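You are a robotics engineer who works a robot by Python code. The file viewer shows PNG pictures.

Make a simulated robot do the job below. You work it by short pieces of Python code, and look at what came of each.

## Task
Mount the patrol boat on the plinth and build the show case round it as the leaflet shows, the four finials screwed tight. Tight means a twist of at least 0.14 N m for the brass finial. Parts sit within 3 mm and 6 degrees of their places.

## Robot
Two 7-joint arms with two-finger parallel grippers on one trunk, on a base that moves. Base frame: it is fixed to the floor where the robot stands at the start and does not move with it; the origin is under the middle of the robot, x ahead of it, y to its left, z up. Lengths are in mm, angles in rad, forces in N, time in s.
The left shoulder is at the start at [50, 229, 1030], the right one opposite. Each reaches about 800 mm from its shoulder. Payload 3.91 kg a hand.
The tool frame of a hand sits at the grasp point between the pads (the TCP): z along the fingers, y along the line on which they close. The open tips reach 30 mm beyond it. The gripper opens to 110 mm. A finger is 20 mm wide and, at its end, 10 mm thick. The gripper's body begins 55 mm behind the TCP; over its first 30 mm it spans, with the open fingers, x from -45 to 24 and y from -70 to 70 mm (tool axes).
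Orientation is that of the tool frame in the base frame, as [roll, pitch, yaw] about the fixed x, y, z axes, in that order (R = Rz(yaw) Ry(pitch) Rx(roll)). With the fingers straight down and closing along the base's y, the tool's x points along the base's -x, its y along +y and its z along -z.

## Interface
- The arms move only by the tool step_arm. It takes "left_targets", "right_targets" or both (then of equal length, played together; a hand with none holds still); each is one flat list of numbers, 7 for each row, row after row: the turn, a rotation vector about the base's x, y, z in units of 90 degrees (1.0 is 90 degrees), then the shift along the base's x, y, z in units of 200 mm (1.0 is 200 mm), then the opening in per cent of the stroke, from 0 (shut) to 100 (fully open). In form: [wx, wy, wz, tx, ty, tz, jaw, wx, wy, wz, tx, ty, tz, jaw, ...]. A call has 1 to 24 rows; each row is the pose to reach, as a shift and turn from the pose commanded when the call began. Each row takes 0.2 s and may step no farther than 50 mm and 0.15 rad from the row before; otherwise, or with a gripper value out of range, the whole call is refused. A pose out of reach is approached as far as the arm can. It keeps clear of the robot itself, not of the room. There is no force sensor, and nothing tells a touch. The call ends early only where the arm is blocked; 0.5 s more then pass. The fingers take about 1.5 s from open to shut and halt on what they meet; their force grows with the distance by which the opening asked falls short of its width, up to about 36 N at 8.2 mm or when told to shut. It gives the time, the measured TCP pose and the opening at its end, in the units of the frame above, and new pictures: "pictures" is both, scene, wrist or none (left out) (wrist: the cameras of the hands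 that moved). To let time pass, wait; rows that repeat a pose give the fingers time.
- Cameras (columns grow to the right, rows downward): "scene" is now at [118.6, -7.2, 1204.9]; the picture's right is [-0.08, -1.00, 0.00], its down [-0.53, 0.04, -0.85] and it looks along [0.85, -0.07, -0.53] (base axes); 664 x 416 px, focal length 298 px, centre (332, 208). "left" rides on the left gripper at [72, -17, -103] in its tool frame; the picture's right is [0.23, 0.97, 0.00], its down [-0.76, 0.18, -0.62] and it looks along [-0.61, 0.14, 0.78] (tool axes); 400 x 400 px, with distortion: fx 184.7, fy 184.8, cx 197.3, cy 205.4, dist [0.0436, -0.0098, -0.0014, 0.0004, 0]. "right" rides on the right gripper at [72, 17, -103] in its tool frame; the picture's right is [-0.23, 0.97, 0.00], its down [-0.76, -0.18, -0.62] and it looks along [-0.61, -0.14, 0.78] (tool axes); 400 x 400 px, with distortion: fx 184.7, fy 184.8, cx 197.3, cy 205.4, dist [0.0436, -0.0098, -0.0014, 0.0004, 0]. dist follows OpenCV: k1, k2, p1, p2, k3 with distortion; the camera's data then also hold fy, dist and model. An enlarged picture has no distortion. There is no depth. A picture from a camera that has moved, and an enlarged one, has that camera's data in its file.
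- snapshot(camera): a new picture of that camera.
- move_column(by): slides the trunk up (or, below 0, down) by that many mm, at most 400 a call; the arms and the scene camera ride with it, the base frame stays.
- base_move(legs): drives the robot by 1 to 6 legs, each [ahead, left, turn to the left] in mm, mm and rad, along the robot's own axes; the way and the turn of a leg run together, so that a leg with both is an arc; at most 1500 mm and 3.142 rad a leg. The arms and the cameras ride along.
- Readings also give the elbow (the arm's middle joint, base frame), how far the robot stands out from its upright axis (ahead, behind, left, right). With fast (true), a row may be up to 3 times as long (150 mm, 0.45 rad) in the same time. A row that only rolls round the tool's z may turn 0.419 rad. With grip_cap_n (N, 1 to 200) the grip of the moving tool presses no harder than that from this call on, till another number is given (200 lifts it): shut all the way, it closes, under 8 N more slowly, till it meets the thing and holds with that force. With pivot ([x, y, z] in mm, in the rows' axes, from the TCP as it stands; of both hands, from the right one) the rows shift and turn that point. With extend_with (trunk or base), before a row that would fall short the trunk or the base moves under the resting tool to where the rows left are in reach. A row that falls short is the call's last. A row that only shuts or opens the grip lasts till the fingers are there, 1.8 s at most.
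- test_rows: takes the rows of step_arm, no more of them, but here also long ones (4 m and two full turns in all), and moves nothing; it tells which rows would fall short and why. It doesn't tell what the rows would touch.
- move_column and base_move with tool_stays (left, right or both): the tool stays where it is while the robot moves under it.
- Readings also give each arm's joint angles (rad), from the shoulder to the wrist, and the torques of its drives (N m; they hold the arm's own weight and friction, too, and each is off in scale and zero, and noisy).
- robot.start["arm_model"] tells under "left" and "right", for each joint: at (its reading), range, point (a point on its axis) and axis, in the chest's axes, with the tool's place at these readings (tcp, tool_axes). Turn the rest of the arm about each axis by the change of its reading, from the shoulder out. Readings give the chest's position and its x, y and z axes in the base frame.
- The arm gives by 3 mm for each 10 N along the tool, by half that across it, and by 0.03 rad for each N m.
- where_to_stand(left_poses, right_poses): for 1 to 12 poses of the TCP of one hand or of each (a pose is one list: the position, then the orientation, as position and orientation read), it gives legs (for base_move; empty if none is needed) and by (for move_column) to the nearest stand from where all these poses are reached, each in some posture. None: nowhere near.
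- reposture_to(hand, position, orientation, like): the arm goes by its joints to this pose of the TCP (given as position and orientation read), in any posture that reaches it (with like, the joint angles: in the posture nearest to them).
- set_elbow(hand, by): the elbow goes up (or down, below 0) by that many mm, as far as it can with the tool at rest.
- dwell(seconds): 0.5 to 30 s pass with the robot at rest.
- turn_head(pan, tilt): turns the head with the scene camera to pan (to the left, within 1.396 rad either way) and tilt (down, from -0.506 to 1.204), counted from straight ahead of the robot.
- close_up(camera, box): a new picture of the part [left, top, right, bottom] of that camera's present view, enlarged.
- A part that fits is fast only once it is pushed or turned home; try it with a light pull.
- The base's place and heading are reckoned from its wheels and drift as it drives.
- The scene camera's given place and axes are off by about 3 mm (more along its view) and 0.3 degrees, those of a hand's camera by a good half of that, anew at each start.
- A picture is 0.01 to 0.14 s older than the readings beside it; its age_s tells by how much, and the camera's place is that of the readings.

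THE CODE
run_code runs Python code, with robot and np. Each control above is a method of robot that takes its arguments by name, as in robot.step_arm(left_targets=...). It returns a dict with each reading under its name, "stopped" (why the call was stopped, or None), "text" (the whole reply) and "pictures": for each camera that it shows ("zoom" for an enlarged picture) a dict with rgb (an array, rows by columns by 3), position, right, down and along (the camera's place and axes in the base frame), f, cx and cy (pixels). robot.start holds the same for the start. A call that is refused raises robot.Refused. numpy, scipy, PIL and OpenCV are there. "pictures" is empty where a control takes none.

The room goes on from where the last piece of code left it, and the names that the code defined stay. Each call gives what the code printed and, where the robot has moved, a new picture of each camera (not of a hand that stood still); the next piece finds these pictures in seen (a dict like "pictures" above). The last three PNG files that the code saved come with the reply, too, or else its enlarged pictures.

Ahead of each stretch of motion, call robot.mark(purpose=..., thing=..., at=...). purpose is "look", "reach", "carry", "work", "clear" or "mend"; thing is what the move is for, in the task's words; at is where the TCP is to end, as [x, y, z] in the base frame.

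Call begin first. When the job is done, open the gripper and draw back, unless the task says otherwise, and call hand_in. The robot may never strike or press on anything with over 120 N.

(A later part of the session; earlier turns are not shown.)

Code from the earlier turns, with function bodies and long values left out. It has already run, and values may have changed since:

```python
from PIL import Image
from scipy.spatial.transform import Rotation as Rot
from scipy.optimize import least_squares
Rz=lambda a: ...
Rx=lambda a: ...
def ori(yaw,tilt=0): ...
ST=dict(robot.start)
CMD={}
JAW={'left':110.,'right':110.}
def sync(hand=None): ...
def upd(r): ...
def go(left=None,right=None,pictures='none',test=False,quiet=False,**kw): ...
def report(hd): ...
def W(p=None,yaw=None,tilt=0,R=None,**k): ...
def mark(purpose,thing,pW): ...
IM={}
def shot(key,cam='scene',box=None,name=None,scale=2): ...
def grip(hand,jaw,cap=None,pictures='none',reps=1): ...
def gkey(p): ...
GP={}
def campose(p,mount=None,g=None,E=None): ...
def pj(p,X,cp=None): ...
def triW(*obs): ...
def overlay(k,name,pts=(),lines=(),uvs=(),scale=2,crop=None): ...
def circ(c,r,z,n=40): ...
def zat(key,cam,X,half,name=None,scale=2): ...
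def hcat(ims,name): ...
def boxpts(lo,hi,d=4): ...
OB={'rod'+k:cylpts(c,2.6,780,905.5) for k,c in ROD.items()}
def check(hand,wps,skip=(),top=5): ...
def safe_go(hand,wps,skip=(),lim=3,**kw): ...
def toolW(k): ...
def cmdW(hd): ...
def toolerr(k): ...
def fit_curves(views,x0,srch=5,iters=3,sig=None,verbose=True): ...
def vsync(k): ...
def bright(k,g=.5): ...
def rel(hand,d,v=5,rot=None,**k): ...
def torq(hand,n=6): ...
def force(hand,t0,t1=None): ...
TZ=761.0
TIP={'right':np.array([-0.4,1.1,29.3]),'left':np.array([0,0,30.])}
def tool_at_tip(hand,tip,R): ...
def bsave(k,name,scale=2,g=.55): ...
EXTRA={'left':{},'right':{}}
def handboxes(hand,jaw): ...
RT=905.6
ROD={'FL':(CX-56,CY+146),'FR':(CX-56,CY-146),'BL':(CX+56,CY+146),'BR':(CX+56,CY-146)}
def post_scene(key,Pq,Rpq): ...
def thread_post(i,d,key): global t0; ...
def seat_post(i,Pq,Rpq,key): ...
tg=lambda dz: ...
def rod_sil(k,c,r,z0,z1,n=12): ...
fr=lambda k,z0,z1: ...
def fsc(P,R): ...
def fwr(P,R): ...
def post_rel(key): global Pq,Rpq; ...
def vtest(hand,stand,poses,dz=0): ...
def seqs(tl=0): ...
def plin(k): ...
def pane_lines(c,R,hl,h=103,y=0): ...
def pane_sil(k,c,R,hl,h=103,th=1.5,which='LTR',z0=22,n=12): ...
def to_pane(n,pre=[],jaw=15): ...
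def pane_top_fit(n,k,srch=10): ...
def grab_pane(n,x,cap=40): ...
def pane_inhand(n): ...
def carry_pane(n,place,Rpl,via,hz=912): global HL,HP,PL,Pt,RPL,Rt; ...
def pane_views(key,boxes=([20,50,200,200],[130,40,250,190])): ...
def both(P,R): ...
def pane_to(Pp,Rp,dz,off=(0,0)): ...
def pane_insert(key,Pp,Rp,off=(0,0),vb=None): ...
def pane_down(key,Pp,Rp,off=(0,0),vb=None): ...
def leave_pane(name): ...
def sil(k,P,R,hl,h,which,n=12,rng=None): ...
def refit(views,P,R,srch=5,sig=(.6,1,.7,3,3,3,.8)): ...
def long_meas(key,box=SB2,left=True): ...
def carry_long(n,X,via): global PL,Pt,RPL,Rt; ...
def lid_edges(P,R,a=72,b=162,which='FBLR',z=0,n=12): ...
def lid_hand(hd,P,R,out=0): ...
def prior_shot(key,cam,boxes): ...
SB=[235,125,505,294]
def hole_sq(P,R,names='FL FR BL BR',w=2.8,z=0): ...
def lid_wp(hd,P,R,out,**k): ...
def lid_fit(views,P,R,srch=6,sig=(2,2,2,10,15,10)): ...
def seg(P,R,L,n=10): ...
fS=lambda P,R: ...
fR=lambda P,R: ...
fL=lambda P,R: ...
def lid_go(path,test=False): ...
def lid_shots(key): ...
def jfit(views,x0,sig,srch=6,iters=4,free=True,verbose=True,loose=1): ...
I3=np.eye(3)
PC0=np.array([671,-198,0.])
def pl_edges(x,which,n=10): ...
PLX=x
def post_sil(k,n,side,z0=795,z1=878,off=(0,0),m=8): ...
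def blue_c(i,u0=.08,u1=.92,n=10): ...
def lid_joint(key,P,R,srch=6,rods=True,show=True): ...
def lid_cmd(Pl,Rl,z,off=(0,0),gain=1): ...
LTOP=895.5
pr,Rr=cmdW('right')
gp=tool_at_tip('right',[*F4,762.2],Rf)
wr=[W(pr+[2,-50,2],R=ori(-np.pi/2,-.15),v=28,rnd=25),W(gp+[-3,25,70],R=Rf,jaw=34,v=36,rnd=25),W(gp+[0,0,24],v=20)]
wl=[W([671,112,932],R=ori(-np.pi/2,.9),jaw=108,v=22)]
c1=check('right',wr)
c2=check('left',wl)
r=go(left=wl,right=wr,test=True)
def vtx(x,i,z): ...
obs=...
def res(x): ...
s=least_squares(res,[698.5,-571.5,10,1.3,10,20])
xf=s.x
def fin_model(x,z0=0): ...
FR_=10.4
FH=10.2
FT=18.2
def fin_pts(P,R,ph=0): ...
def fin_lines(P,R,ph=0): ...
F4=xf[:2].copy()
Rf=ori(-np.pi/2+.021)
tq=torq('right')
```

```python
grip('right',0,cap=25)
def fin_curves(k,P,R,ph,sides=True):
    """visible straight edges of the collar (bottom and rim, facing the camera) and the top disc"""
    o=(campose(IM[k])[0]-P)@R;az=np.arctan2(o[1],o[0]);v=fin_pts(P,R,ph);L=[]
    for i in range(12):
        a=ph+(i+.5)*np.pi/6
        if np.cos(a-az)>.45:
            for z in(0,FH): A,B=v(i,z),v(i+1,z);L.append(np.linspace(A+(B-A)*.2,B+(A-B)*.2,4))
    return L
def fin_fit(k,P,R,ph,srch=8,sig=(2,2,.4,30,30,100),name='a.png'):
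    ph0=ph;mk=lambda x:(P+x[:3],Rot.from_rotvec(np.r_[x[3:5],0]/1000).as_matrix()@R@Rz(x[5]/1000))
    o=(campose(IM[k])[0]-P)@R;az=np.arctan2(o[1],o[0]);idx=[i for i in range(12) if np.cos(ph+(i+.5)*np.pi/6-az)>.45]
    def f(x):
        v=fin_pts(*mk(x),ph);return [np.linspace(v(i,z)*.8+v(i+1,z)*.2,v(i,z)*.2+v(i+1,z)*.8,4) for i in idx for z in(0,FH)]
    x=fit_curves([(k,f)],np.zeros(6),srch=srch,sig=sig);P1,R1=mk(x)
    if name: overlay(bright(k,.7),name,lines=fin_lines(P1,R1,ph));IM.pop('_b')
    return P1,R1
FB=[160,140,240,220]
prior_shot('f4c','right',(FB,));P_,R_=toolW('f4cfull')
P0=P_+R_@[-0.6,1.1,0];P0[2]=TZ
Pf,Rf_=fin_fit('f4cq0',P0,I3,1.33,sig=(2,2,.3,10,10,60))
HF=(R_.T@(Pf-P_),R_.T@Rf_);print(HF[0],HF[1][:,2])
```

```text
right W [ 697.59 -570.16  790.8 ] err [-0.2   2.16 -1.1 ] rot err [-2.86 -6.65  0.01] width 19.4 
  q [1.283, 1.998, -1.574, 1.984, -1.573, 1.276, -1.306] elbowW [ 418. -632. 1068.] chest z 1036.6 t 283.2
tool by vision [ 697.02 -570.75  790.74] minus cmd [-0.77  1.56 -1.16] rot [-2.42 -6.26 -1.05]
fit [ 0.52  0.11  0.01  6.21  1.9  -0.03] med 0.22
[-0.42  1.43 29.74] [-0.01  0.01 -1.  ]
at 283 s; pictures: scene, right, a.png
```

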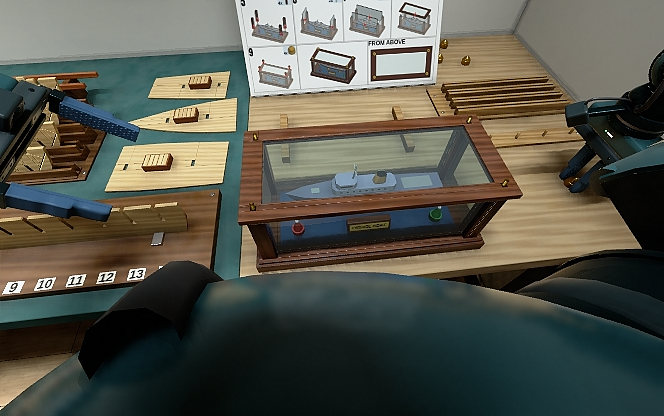

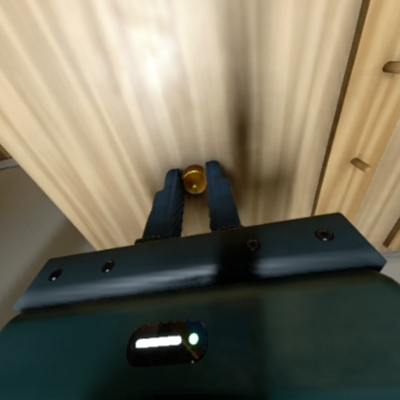

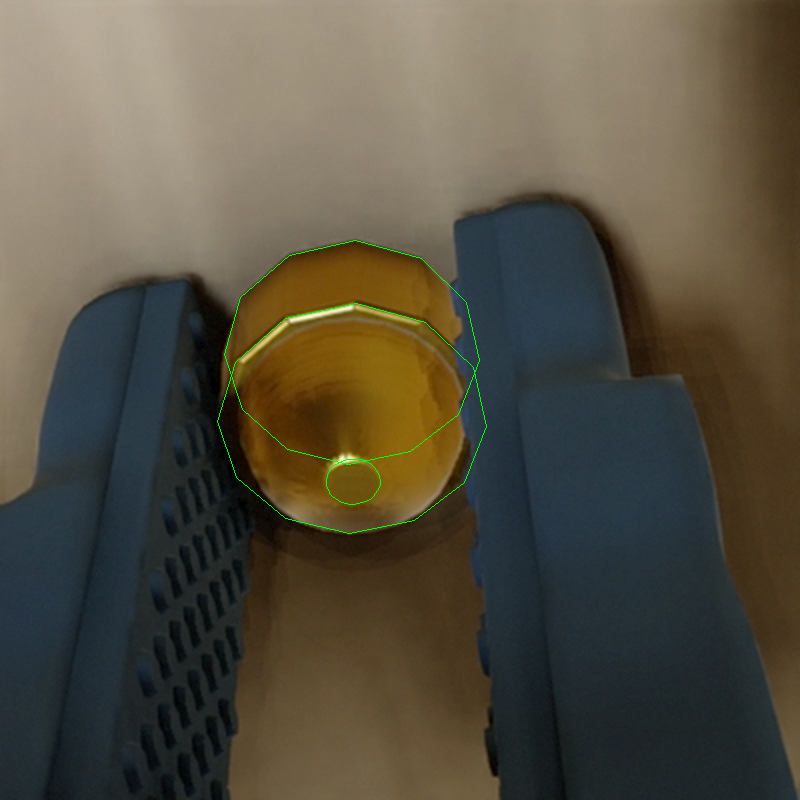

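```python
OB.pop('fin4',None);EXTRA['right']={'fin':(HF[0]+[-10,-10,-18],HF[0]+[10,10,0])}
def fin_tool(n,z,yaw,H=None):
    R=ori(yaw);return np.r_[ROD[n],z]-R@(HF[0] if H is None else H),R
Pt,Rt=fin_tool('BR',RT+3.5,.8);mark('carry','brass finial',Pt)
rel('right',[0,0,14],v=7)
prior_shot('f4d','right',(FB,));P_,R_=toolW('f4dfull');Pf,Rf_=fin_fit('f4dq0',P_+R_@HF[0],R_@HF[1],1.33,srch=5,sig=(1,1,.3,10,10,30),name=None)
assert np.linalg.norm(R_.T@(Pf-P_)-HF[0])<.8 and ST['right_width']>19
p_,R_=cmdW('right')
safe_go('right',[W([705,-520,930],R=ori(-.6),v=34,rnd=40),W(Pt+[0,-12,22],R=ori(.62),v=36,rnd=14),W(Pt,R=Rt,v=10)],lim=2)
def fin_views(key,n):
    prior_shot(key,'right',(FB,[100,60,300,260]));c=np.r_[ROD[n],RT]
    shot(key+'S0',box=SB);zat(key+'S','scene',c+[0,0,3],22);shot(key+'L0',cam='left',box=[135,60,265,200]);zat(key+'L','left',c+[0,0,3],22 if n[1]=='L' else 30)
fin_views('f4e','BR')
bsave('f4eS','a.png',g=.65);bsave('f4eL','b.png',g=.65);bsave('f4eq1','c.png',g=.65)
```

```text
right W [ 698.56 -572.13  806.2 ] err [0.77 0.19 0.3 ] rot err [-2.86 -6.65  0.01] width 19.3 
  q [1.286, 2.012, -1.532, 1.991, -1.553, 1.318, -1.314] elbowW [ 411. -631. 1069.] chest z 1036.6 t 284.1
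tool by vision [ 697.62 -572.    805.8 ] minus cmd [-0.17  0.31 -0.1 ] rot [-1.9  -6.84  0.24]
fit [ 0.08  0.2   0.03 11.19 -1.02 -2.45] med 0.23
clear: [(2.6, 'rodBR', 'fin', 19), (13.6, 'lid', 'fin', 19), (19.4, 'table', 'fin', 0), (21.8, 'PBR', 'fin', 19), (22.7, 'paneB', 'fin', 19)] of 20
20 rows: every row is in reach
right W [ 727.61 -345.02  938.3 ] err [-0.12  0.29 -0.54] rot err [ 0.41  0.42 -1.61] width 19.3 
  q [1.374, 1.407, -1.03, 2.208, -1.384, 1.868, -2.822] elbowW [ 586. -592. 1038.] chest z 1041.1 t 288.6
tool by vision [ 728.32 -345.21  939.17] minus cmd [0.59 0.09 0.33] rot [-0.83  0.33 -1.81]
at 289 s; pictures: scene, right, a.png, b.png, c.png
```

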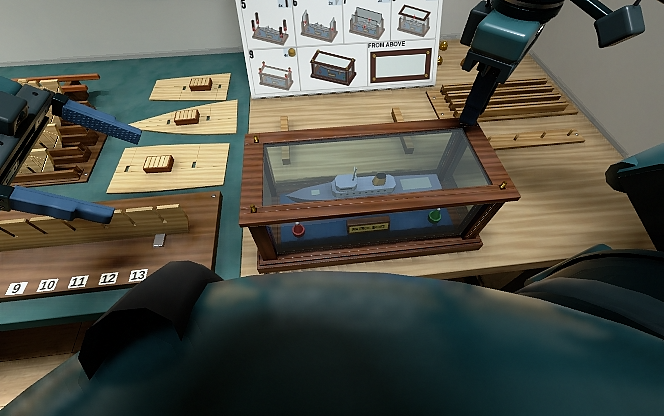

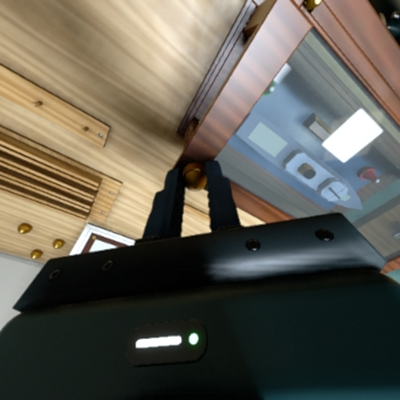

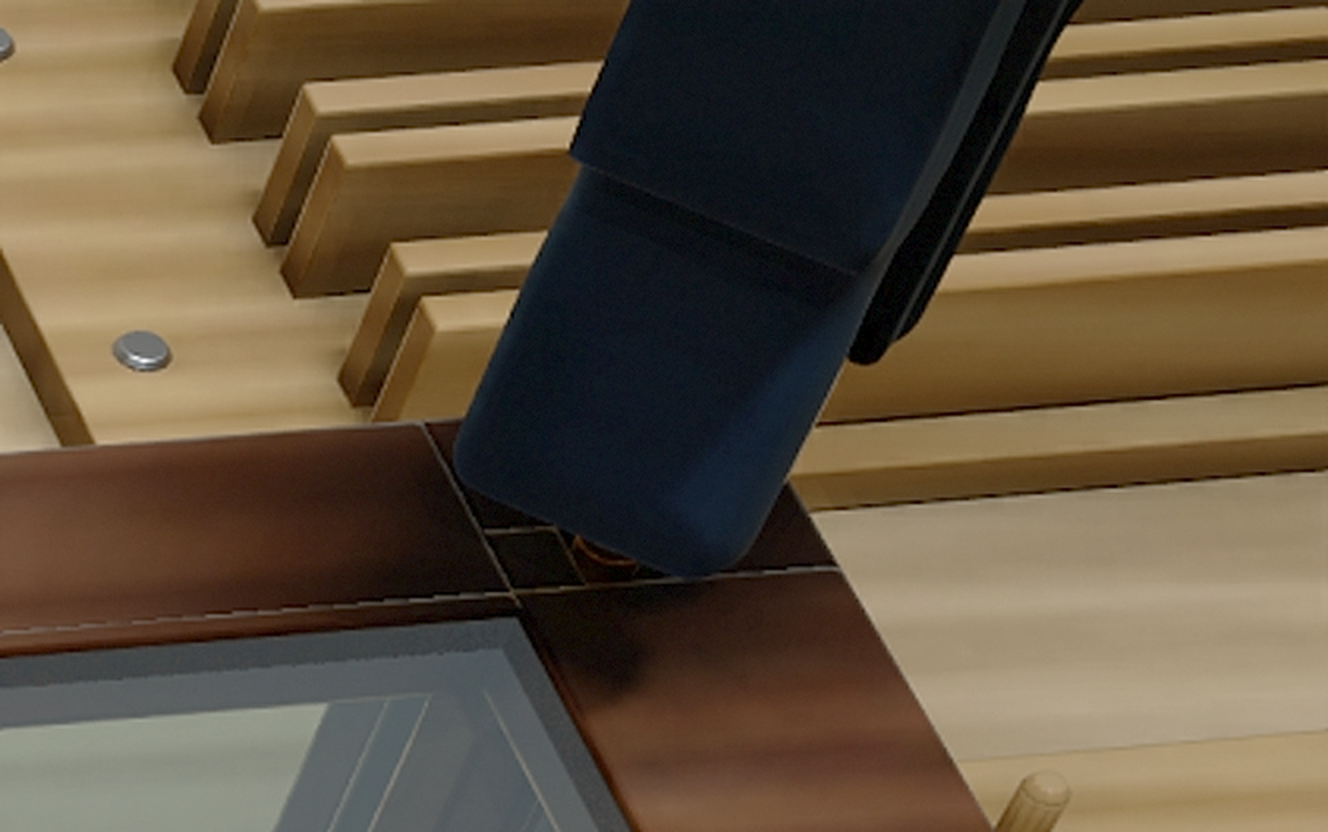

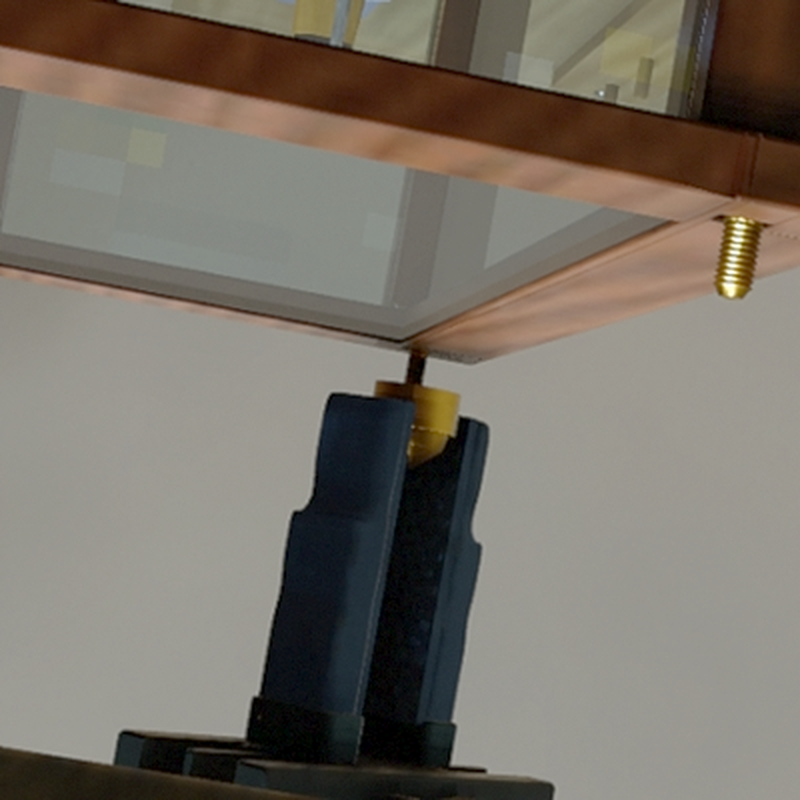

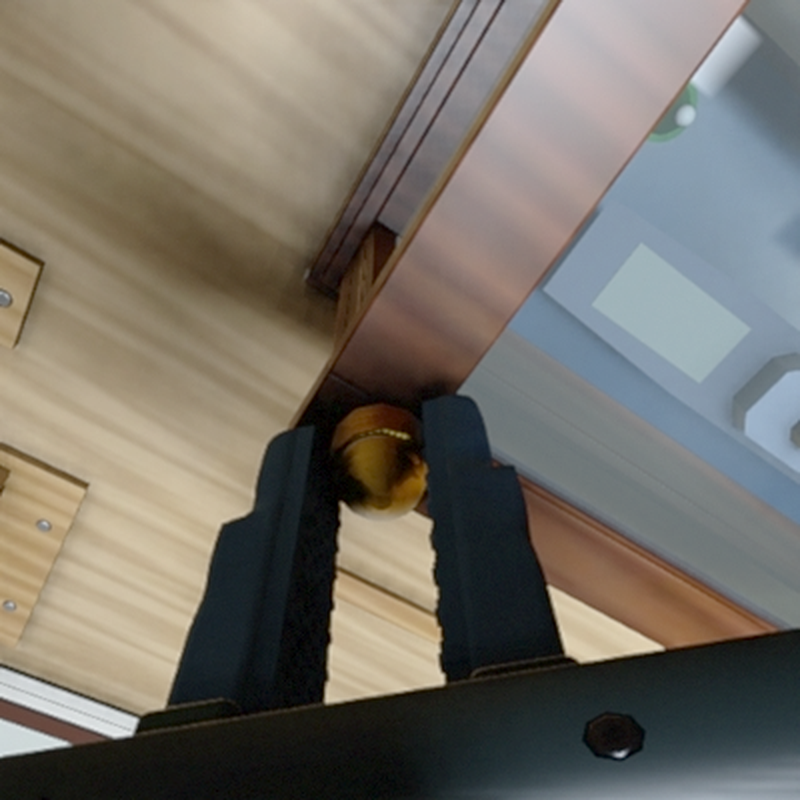

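```python
LP=np.array([670.9,-198,895.6])
def lidL(): return seg(LP,I3,[([-70,162.3,-7.6],[70,162.3,-7.6]),([-72,155,0],[-72,-150,0]),([72,155,0],[72,-150,0])],12)
def regL(key):
    k=key+'L0';return jfit([(k,lambda x:pl_edges(PLX,'Lb FtL BtL')+post_sil(k,'FL','r',off=(-.13,.42),z0=800,z1=875)+post_sil(k,'BL','l',off=(.4,.3),z0=800,z1=875)+lidL())],np.zeros(1),[1],srch=6)
regL('f4e')
P_,R_=toolW('f4efull');Pf,Rf_=P_+R_@HF[0],R_@HF[1]
RODL=[np.linspace([*ROD[n],895.6],[*ROD[n],RT],3) for n in ROD]
overlay(bright('f4eL',.65),'a.png',lines=fin_lines(Pf,Rf_,1.33)[:2]+RODL+lidL());IM.pop('_b')
overlay(bright('f4eL0',.65),'b.png',lines=RODL+lidL()+pl_edges(PLX,'Lb FtL BtL'));IM.pop('_b')
print(campose(IM['f4eL'])[0],IM['f4eL']['f'],Pf)
```

```text
jfit [0.] med px [0.15] g [[-0.73  0.04 -0.06 -0.24 -0.81  0.04]]
[654.83 239.08 940.55] 1233.7 [ 727.58 -343.93  909.43]
at 289 s; pictures: a.png, b.png
```

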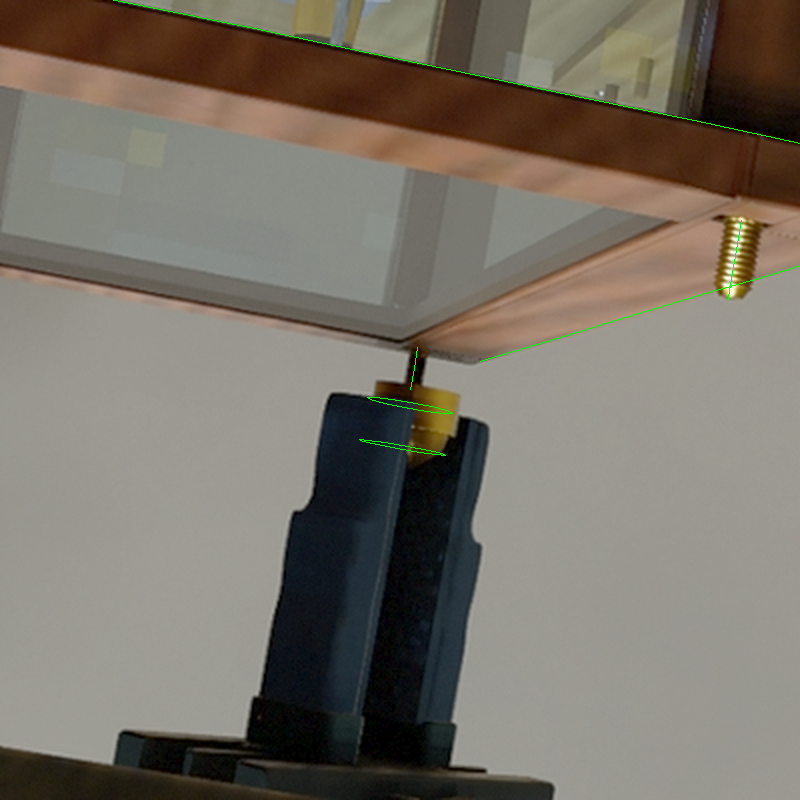

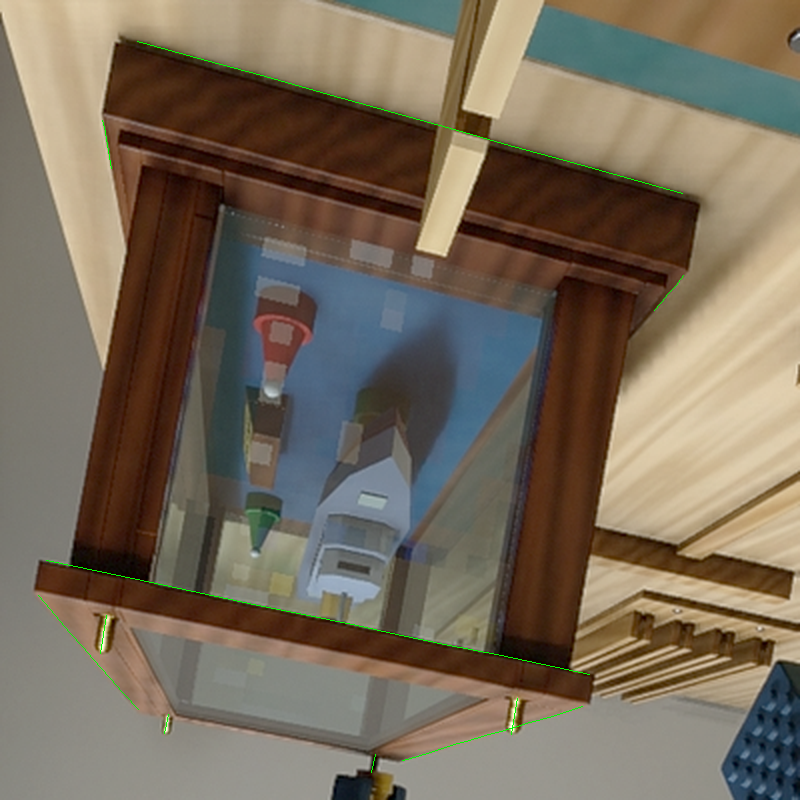

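```python
ims=[]
for k in('f4cq0','f4dq0','f4eq0'):
    bsave(k,'_t.png',g=.55,scale=1.5) if False else None
    a=IM[k]['rgb'].astype(float);ims.append(Image.fromarray((255*(a/255)**.55).astype(np.uint8)).resize((600,600),Image.BICUBIC))
hcat(ims,'a.png');print(ST['right_width'])
```

```text
19.3
at 289 s; pictures: a.png
```

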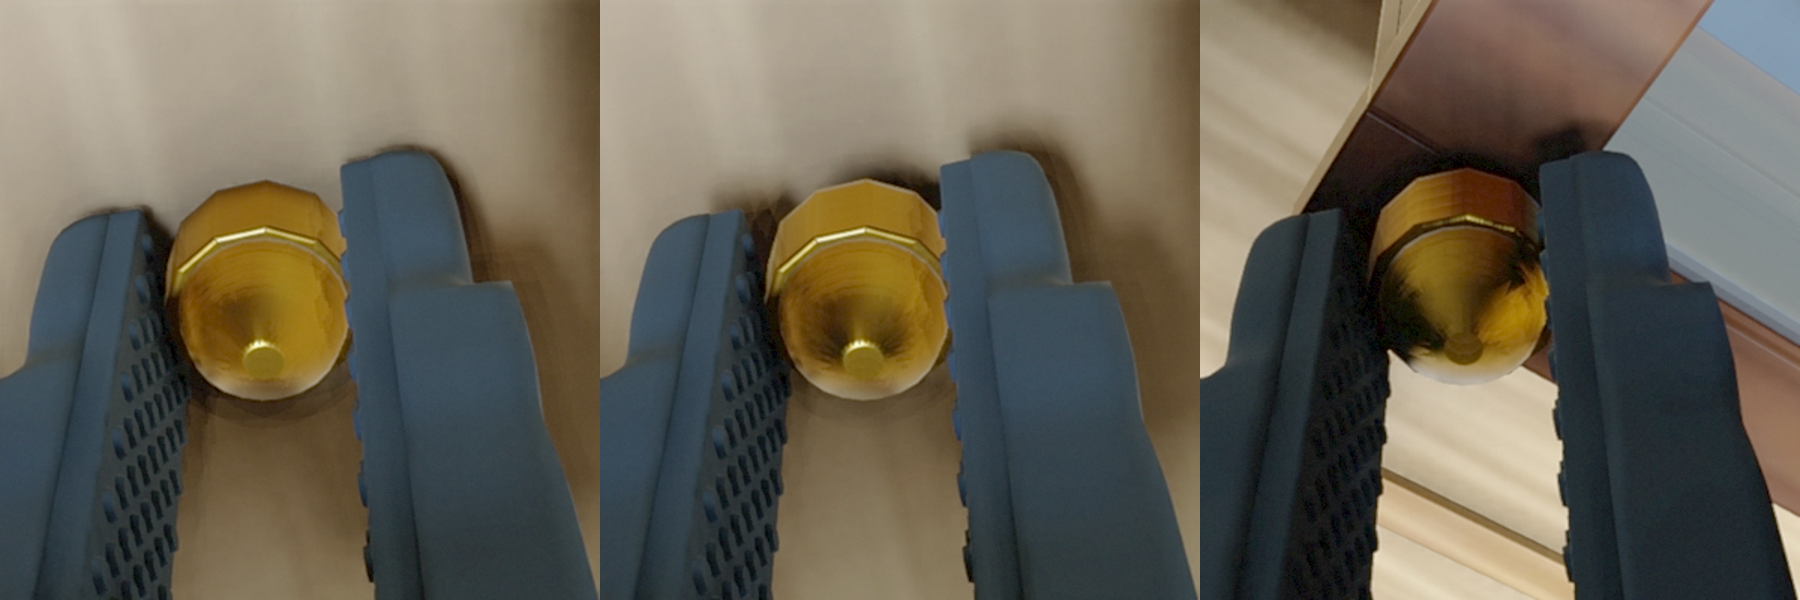

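```python
LRr=Rx(-.003)
def lidE(L,n=10): return seg(LP,LRr,L,n)
kR='f4eq1';shot('f4eq2',cam='right',box=[150,0,400,250])
fRs=lambda x:lidE([([-66,-162.3,0],[62,-162.3,0]),([-72,-140,0],[-72,-20,0]),([72,-120,0],[72,-60,0])],12)+[PC0+np.linspace([-50,-PLX[1],TZ],[70,-PLX[1],TZ],10)]
overlay(bright('f4eq2',.6),'a.png',lines=fRs(0)+RODL[1:2]);IM.pop('_b')
```

```text
at 289 s; pictures: a.png
```

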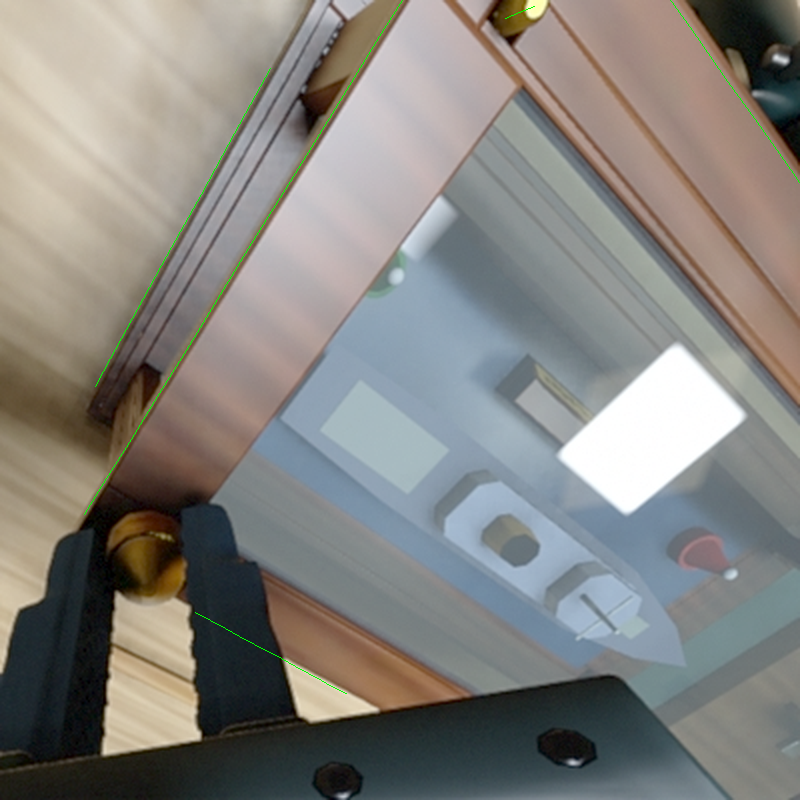

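```python
def case_sil(k,n=14):
    """silhouette edges of the lid that this camera sees, kept to the picture and clear of the fingers"""
    p=IM[k];o=campose(p)[0]-LP;L=[]
    for ax,s in((0,-1),(0,1),(1,-1),(1,1)):
        hw=(72,162.3)[ax];z=-7.6 if s*o[ax]>hw else 0;ot=(162.3,72)[ax]
        for u in np.arange(-ot+4,ot-12,12):
            a=np.zeros((3,3));a[:,ax]=s*hw;a[:,1-ax]=[u,u+4,u+8];a[:,2]=z;L.append(LP+a@LRr.T)
    return L
def vis_wrist(k,L):
    p=IM[k];P_,R_=toolW(k);o=campose(p)[0];out=[];B=handboxes(p['cam'],ST[p['cam']+'_width'])
    for l in L:
        if ((l-o)@campose(p)[1][:,2]).min()<40: continue
        U=pj(p,l);
        if (U<8).any() or (U>392).any(): continue
        ray=(np.concatenate([np.linspace(o,q,40)[6:] for q in l[[0,-1]]])-P_)@R_;hid=False
        for b,(lo,hi) in B.items():
            if b.startswith('cam') or b=='brack': continue
            if ((ray>np.array(lo)-2.5)&(ray<np.array(hi)+2.5)).all(1).any(): hid=True;break
        if not hid: out.append(l)
    return out
Ls=vis_wrist('f4eq2',case_sil('f4eq2'))+[PC0+np.linspace([-50,-PLX[1],TZ],[70,-PLX[1],TZ],10)]
jfit([('f4eq2',lambda x:Ls)],np.zeros(1),[1],srch=5);toolerr('f4efull')
P_,R_=toolW('f4efull');P0,R0=P_+R_@(HF[0]+[0,0,3.4]),R_@HF[1]
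def fin_edges_w(k,P0,R0,ph):
    o=(campose(IM[k])[0]-P0)@R0;az=np.arctan2(o[1],o[0]);idx=[i for i in range(12) if np.cos(ph+(i+.5)*np.pi/6-az)>.45]
    def f(P,R):
        v=fin_pts(P,R,ph);return [np.linspace(v(i,z)*.8+v(i+1,z)*.2,v(i,z)*.2+v(i+1,z)*.8,4) for i in idx for z in(0,FH)]
    return f
def fin_edges_side(k,P0,which='Blr',zr=(.8,3)):
    o=campose(IM[k])[0];d=np.r_[(P0-o)[:2],0];d/=np.linalg.norm(d);nn=np.array([-d[1],d[0],0])
    def f(P,R):
        L=[];ax=R[:,2]
        if 'B' in which: 
            for sg in(-1,1): u=sg*np.linspace(4,9,5);L.append(P+np.outer(u,nn)-np.outer(np.sqrt(10.3**2-u*u),d)-np.outer(u*(nn@ax),[0,0,1]))
        for w,s in(('l',1),('r',-1)):
            if w in which: z0,z1=zr if w not in which[3:] else (1,9);L.append(np.linspace(P+s*10.25*nn+ax*z0,P+s*10.25*nn+ax*z1,5))
        return L
    return f
mk=lambda x:(P0+x[:3],Rot.from_rotvec(np.r_[x[3:5],0]/1000).as_matrix()@R0@Rz(x[5]/1000))
fw=fin_edges_w('f4eq0',P0,R0,1.33);fl=fin_edges_side('f4eL',P0,'Blrl')
x=fit_curves([('f4eq0',lambda x:fw(*mk(x))),('f4eL',lambda x:fl(*mk(x)))],np.zeros(6),srch=7,sig=(1.5,1.5,1.5,40,40,40));Pf,Rf_=mk(x)
print('fin-rod',Pf-[*ROD['BR'],RT],'axis',Rf_[:,2]*1000,'in hand',R_.T@(Pf-P_))
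overlay(bright('f4eq0',.6),'a.png',lines=fin_lines(Pf,Rf_,1.33));IM.pop('_b');overlay(bright('f4eL',.65),'b.png',lines=fl(Pf,Rf_)+RODL,crop=None);IM.pop('_b')
Image.open('b.png').crop((320,310,520,510)).resize((800,800),Image.BICUBIC).save('b.png')
```

```text
jfit [0.] med px [0.37] g [[-0.67 -0.19  0.2  -0.06 -0.38  0.01]]
tool by vision [ 728.69 -345.83  938.9 ] minus cmd [ 0.95 -0.53  0.06] rot [-1.04  0.12 -2.05]
fit [ 0.48  0.15 -0.95  2.03 58.44  2.06] med 0.34
fin-rod [ 1.43 -0.41 -0.79] axis [ 58.94  10.88 998.2 ] in hand [-0.86  1.2  34.09]
at 289 s; pictures: a.png, b.png
```

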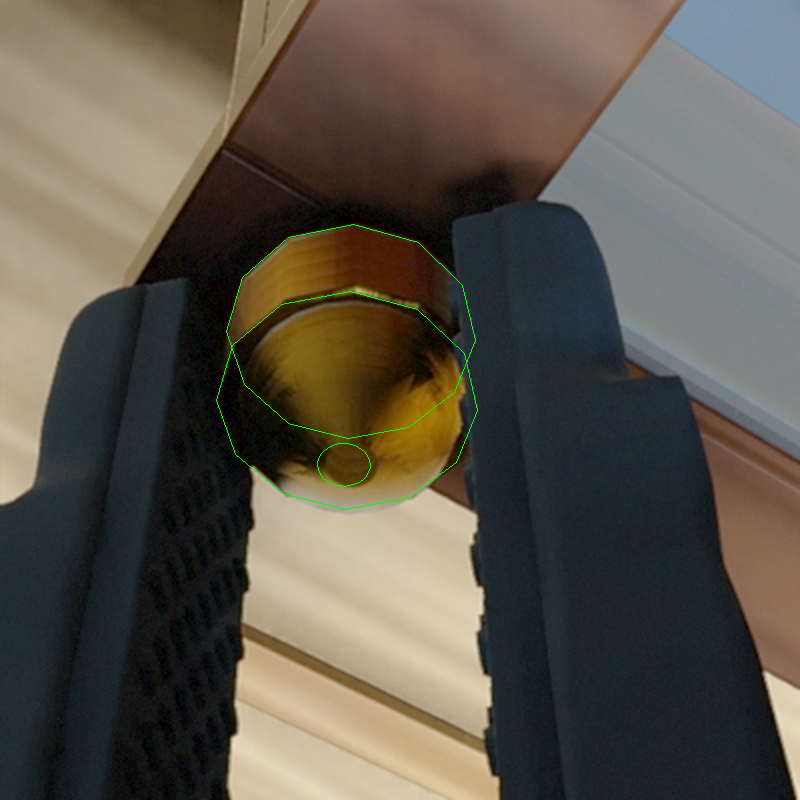

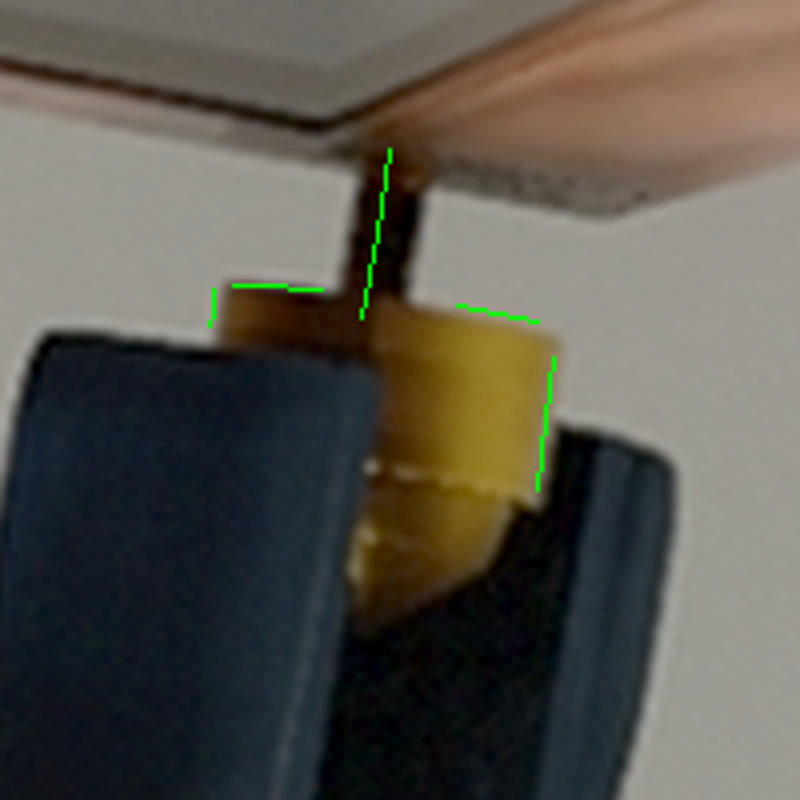

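```python
t0=torq('right');mark('work','brass finial',fin_tool('BR',896,.8)[0])
p_,R_=cmdW('right');go(right=[W(p_+[-.8,.3,-.5],v=1),W(p_+[-.8,.3,-4.5],v=2)],grip_cap_n=12)
force('right',t0)
def side(key,n,names=('a.png',)):
    c=np.r_[ROD[n],RT];zat(key+'L','left',c+[0,0,0],22);prior_shot(key,'right',(FB,))
    u=pj(IM[key+'L'],[c])[0];h=50 if n[1]=='R' else 100
    a=IM[key+'L']['rgb'].astype(float);im=Image.fromarray((255*(a/255)**.6).astype(np.uint8)).crop((int(u[0])-h,int(u[1])-h,int(u[0])+h,int(u[1])+h)).resize((700,700),Image.BICUBIC)
    b=IM[key+'q0']['rgb'].astype(float);hcat([im,Image.fromarray((255*(b/255)**.55).astype(np.uint8)).resize((700,700),Image.BICUBIC)],names[0])
side('f4f','BR')
```

```text
right W [ 725.51 -345.74  933.2 ] err [-1.42 -0.73 -1.14] rot err [ 1.81  1.86 -1.61] width 20.1 
  q [1.361, 1.414, -1.035, 2.215, -1.393, 1.85, -2.824] elbowW [ 583. -594. 1037.] chest z 1041.1 t 289.6
dtau [ 1.64 -0.44  0.53  0.6   0.1  -0.41 -0.04] force by hand [0.27 2.23 2.89]
tool by vision [ 727.07 -345.4   933.31] minus cmd [ 0.14 -0.4  -1.03] rot [ 0.81  3.33 -2.15]
at 290 s; pictures: scene, right, a.png
```

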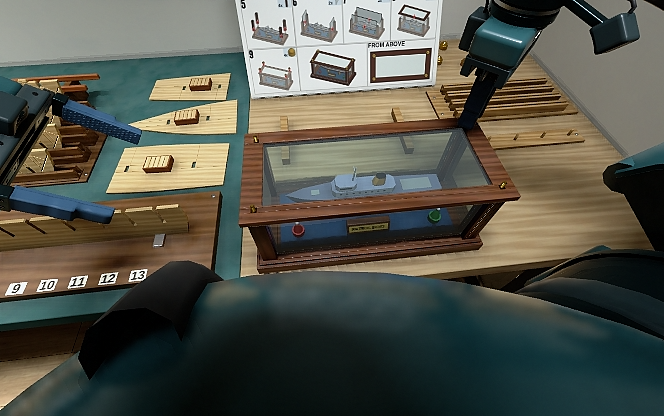

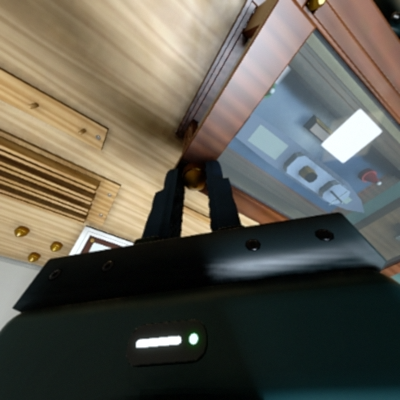

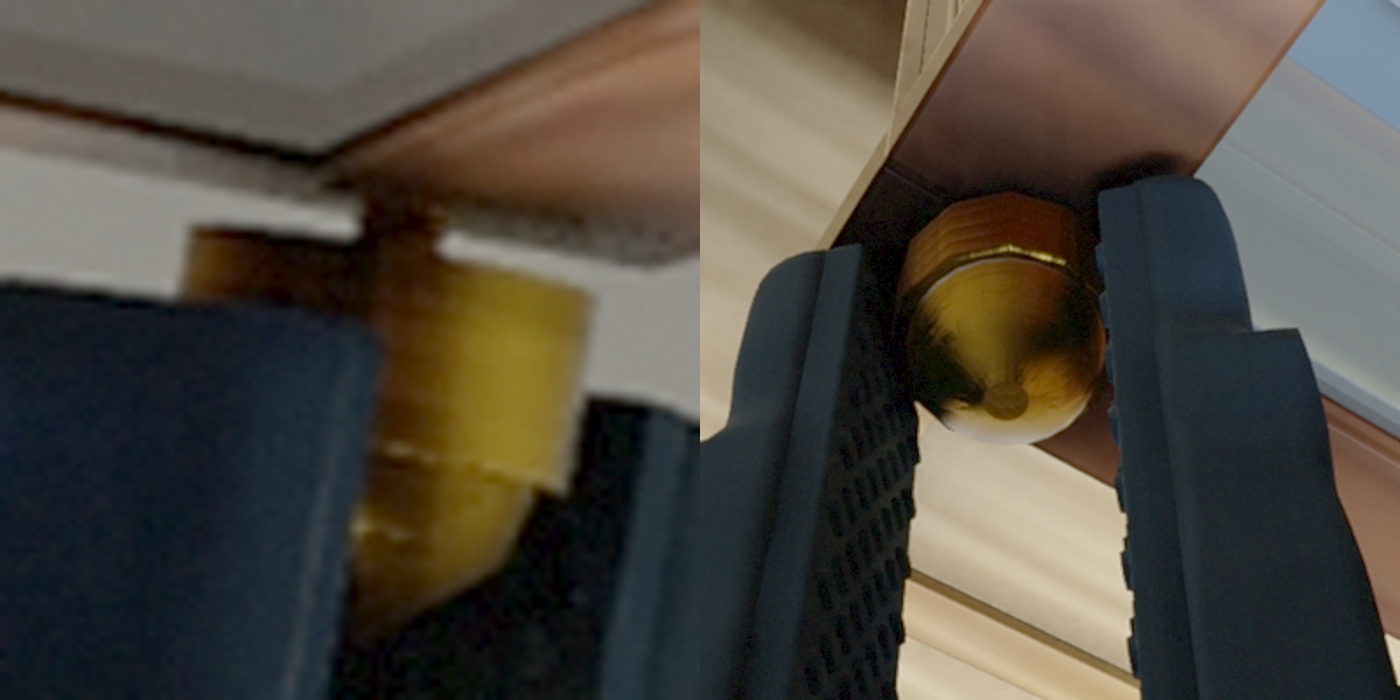

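```python
def roll(hand,ang,step=.38,cap=None,jaw=None,quiet=False):
    """pure roll about the tool's z; ang>0 is clockwise seen from above (fingers down)"""
    n=max(1,int(np.ceil(abs(ang)/step+(.9 if abs(ang)>step else 0))));w=np.ones(n)
    if n>2: w[0]=.55;w[-1]=.5
    a=np.cumsum(w)/w.sum()*ang;ax=CMD[hand][1][:,2];j=JAW[hand] if jaw is None else jaw
    rows=[float(v) for u in a for v in(*(ax*u/(np.pi/2)),0,0,0,j/1.1)]
    r=upd(robot.step_arm(**{hand+'_targets':rows},**({} if cap is None else {'grip_cap_n':cap})))
    CMD[hand]=(CMD[hand][0],Rot.from_rotvec(ax*ang).as_matrix()@CMD[hand][1]);JAW[hand]=j
    if r['stopped']: print('STOPPED',r['stopped'],r['text']);sync(hand)
    if not quiet: report(hand)
    print('  q7',ST[hand+'_joint angles'][6],'tau7',ST[hand+'_joint torques'][6]);return r
print('tau7',ST['right_joint torques'][6])
rel('right',[0,0,-2],v=2);force('right',t0);side('f4g','BR',('a.png',))
roll('right',2.85);force('right',t0);side('f4h','BR',('b.png',))
```

```text
tau7 0.1
right W [ 725.51 -345.74  933.2 ] err [-1.42 -0.73  0.86] rot err [ 1.81  1.86 -1.61] width 19.6 
  q [1.36, 1.415, -1.035, 2.217, -1.393, 1.848, -2.824] elbowW [ 583. -594. 1037.] chest z 1041.2 t 289.9
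dtau [-0.67 -0.31 -0.47  0.41  0.17 -0.4  -0.05] force by hand [ 0.06  2.24 -2.37]
tool by vision [ 727.06 -345.38  933.31] minus cmd [ 0.13 -0.37  0.97] rot [ 0.91  2.62 -2.38]
right W [ 727.79 -343.4   932.8 ] err [0.86 1.6  0.46] rot err [-5.7  -4.47  0.22] width 19.6 
  q [1.3, 1.408, -0.993, 2.224, -1.419, 1.847, 0.03] elbowW [ 584. -593. 1038.] chest z 1046.6 t 292.1
  q7 0.03 tau7 0.1
dtau [-0.05  0.63 -0.19  0.4   0.02  0.1  -0.04] force by hand [-0.45 -0.46 -0.38]
tool by vision [ 727.42 -343.77  932.45] minus cmd [0.49 1.23 0.11] rot [-4.78 -4.82 -0.28]
at 292 s; pictures: scene, right, a.png, b.png
```

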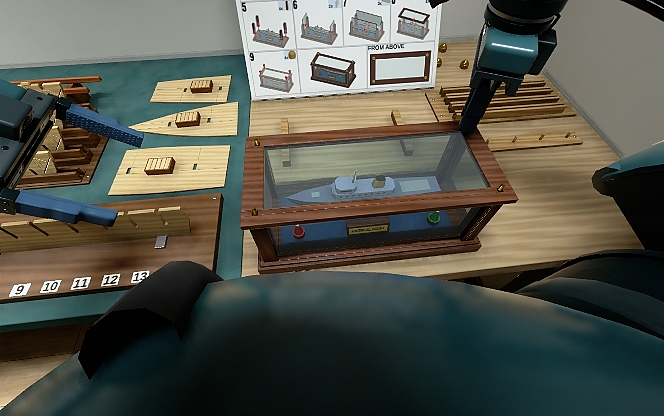

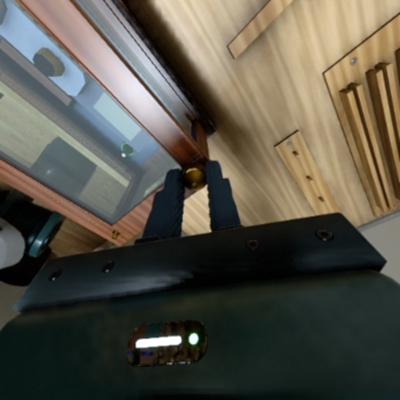

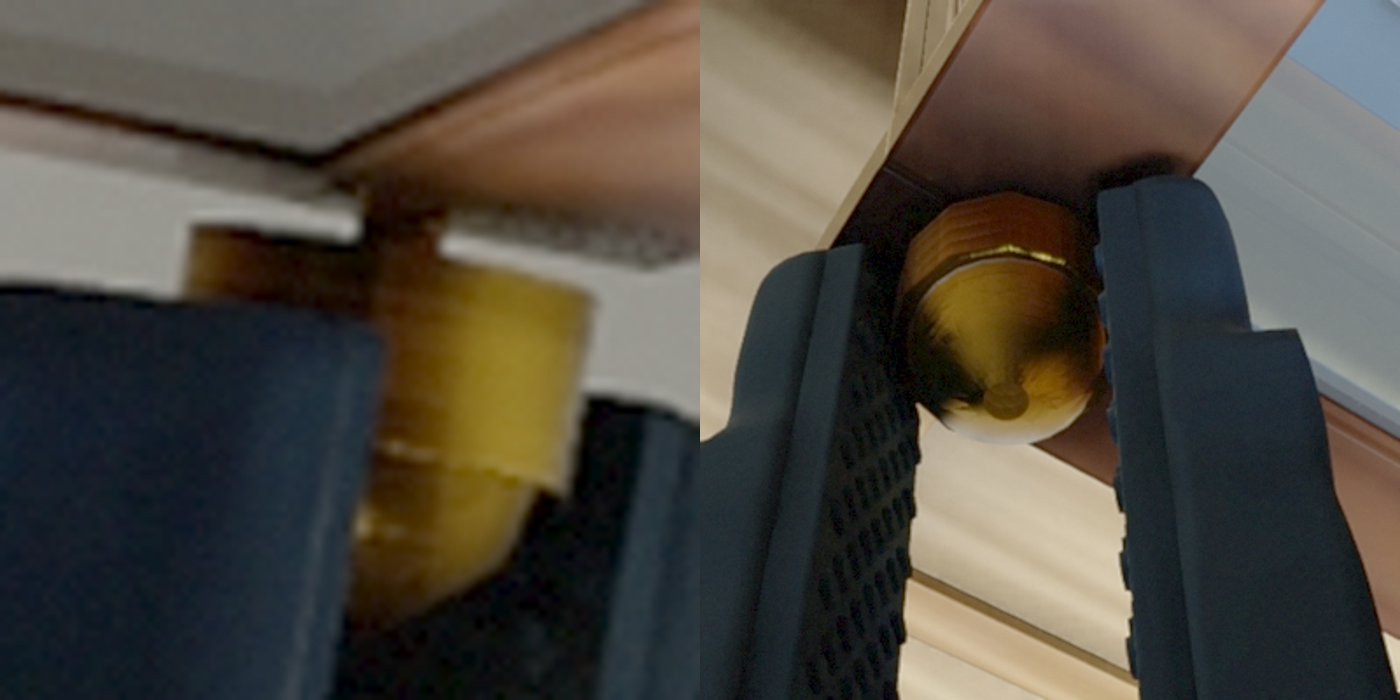

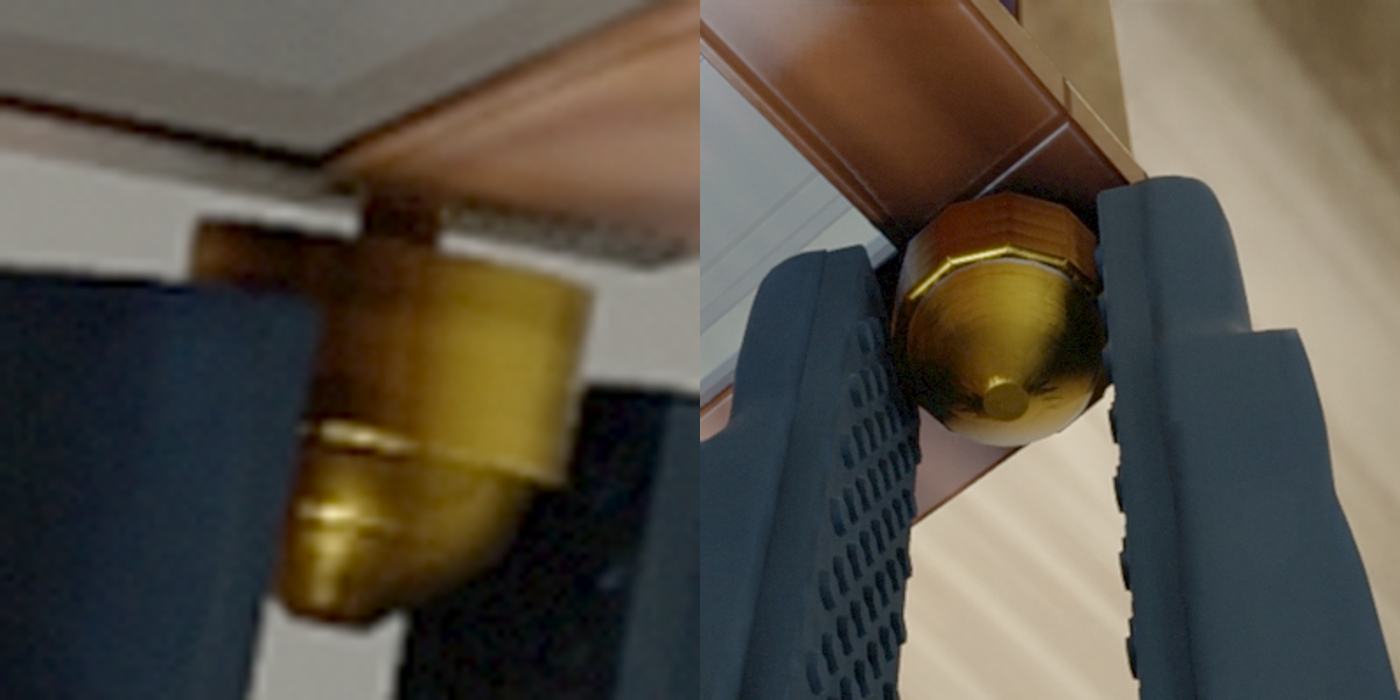

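```python
roll('right',2.85);force('right',t0);side('f4i','BR',('a.png',))
```

```text
right W [ 727.78 -344.13  932.6 ] err [0.84 0.88 0.26] rot err [ 1.67 -1.94 -1.79] width 19.6 
  q [1.283, 1.421, -0.986, 2.227, -1.421, 1.831, 2.873] elbowW [ 580. -596. 1040.] chest z 1049.7 t 294.2
  q7 2.873 tau7 0.16
dtau [ 0.05  0.77 -0.65  1.63  0.62  0.56  0.02] force by hand [-4.6  -1.07  0.23]
tool by vision [ 727.95 -345.04  932.31] minus cmd [ 1.02 -0.04 -0.03] rot [ 0.55 -2.86 -2.28]
at 294 s; pictures: scene, right, a.png
```

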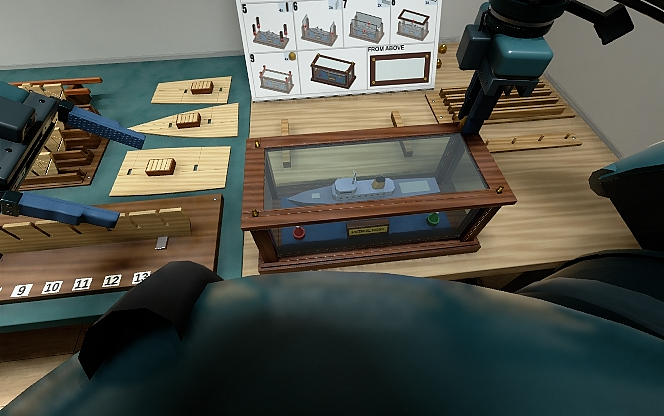

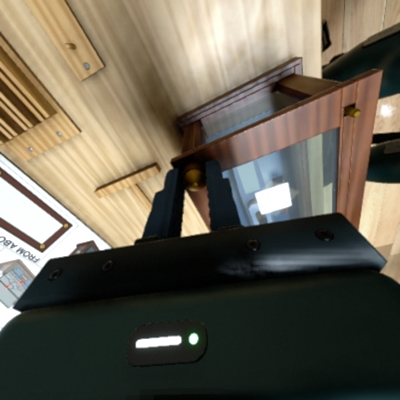

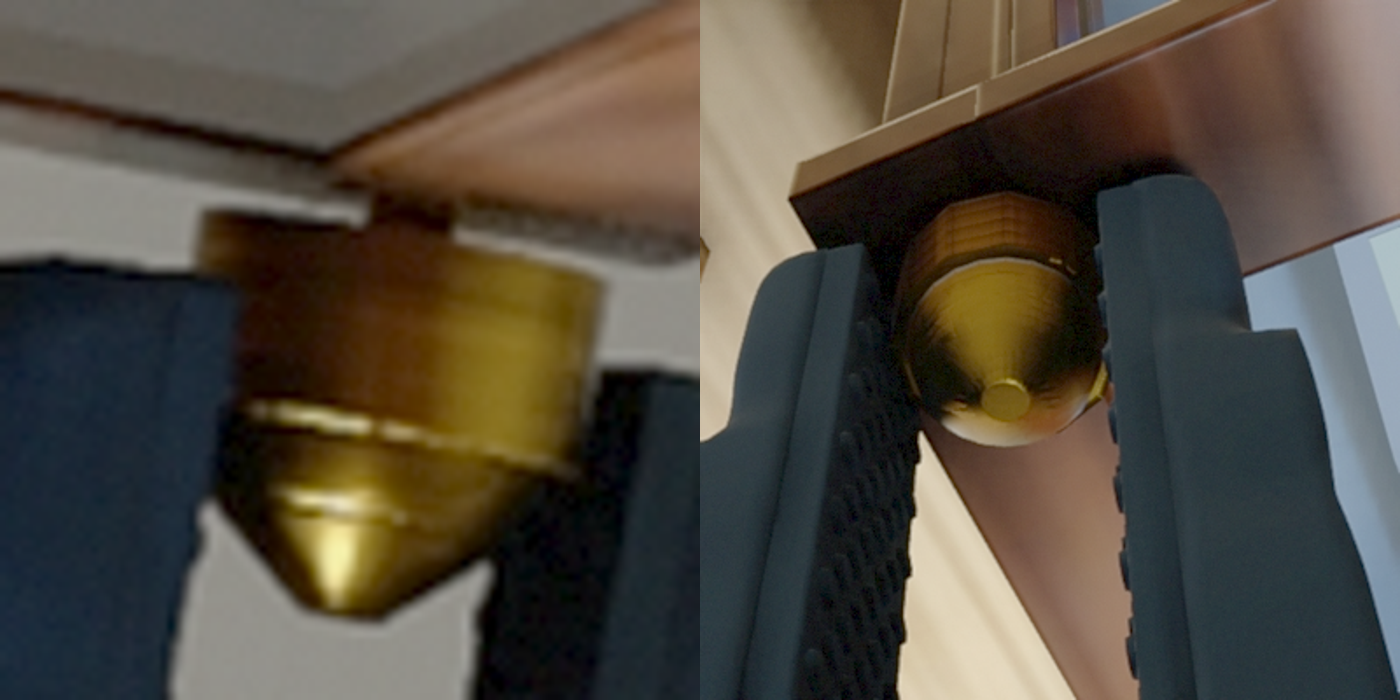

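```python
def rewind(hand,ang,d=(0,0,0),jaw=29):
    grip(hand,jaw);roll(hand,-ang,step=.41,quiet=True)
    if np.linalg.norm(d)>0: rel(hand,d,v=4)
rewind('right',11*np.pi/6,(0,0,-3.2));side('f4j','BR',('a.png',))
grip('right',0,cap=12);t0=torq('right')
roll('right',11*np.pi/6);force('right',t0);side('f4k','BR',('b.png',))
```

```text
right W [ 727.42 -343.91  930.5 ] err [ 0.49  1.09 -1.84] rot err [ 1.42  7.46 -1.79] width 28.9 
  q [1.279, 1.419, -0.988, 2.225, -1.415, 1.831, 2.875] elbowW [ 583. -595. 1041.] chest z 1049.6 t 294.7
  q7 -2.892 tau7 0.13
right W [ 728.31 -345.13  928.8 ] err [ 1.38 -0.12 -0.34] rot err [ 1.04  1.21 -0.19] width 28.9 
  q [1.183, 1.412, -0.895, 2.227, -1.435, 1.838, -2.889] elbowW [ 580. -597. 1037.] chest z 1050.0 t 298.7
tool by vision [ 728.99 -344.71  928.46] minus cmd [ 2.05  0.3  -0.68] rot [ 1.91  1.8  -0.24]
right W [ 728.18 -345.19  928.7 ] err [ 1.25 -0.19 -0.44] rot err [-0.48  2.51 -0.2 ] width 19.8 
  q [1.182, 1.412, -0.895, 2.229, -1.436, 1.836, -2.889] elbowW [ 580. -597. 1037.] chest z 1050.0 t 299.9
right W [ 727.88 -344.47  927.1 ] err [ 0.95  0.53 -2.04] rot err [ 1.84  4.32 -0.79] width 19.8 
  q [1.203, 1.415, -0.93, 2.227, -1.438, 1.824, 2.868] elbowW [ 583. -595. 1044.] chest z 1053.1 t 304.2
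  q7 2.868 tau7 -0.03
dtau [ 1.01 -0.13  0.83 -0.6   0.   -0.02 -0.15] force by hand [0.23 0.05 3.42]
tool by vision [ 728.43 -344.37  927.21] minus cmd [ 1.5   0.63 -1.93] rot [ 1.38  5.19 -1.37]
at 304 s; pictures: scene, right, a.png, b.png
```

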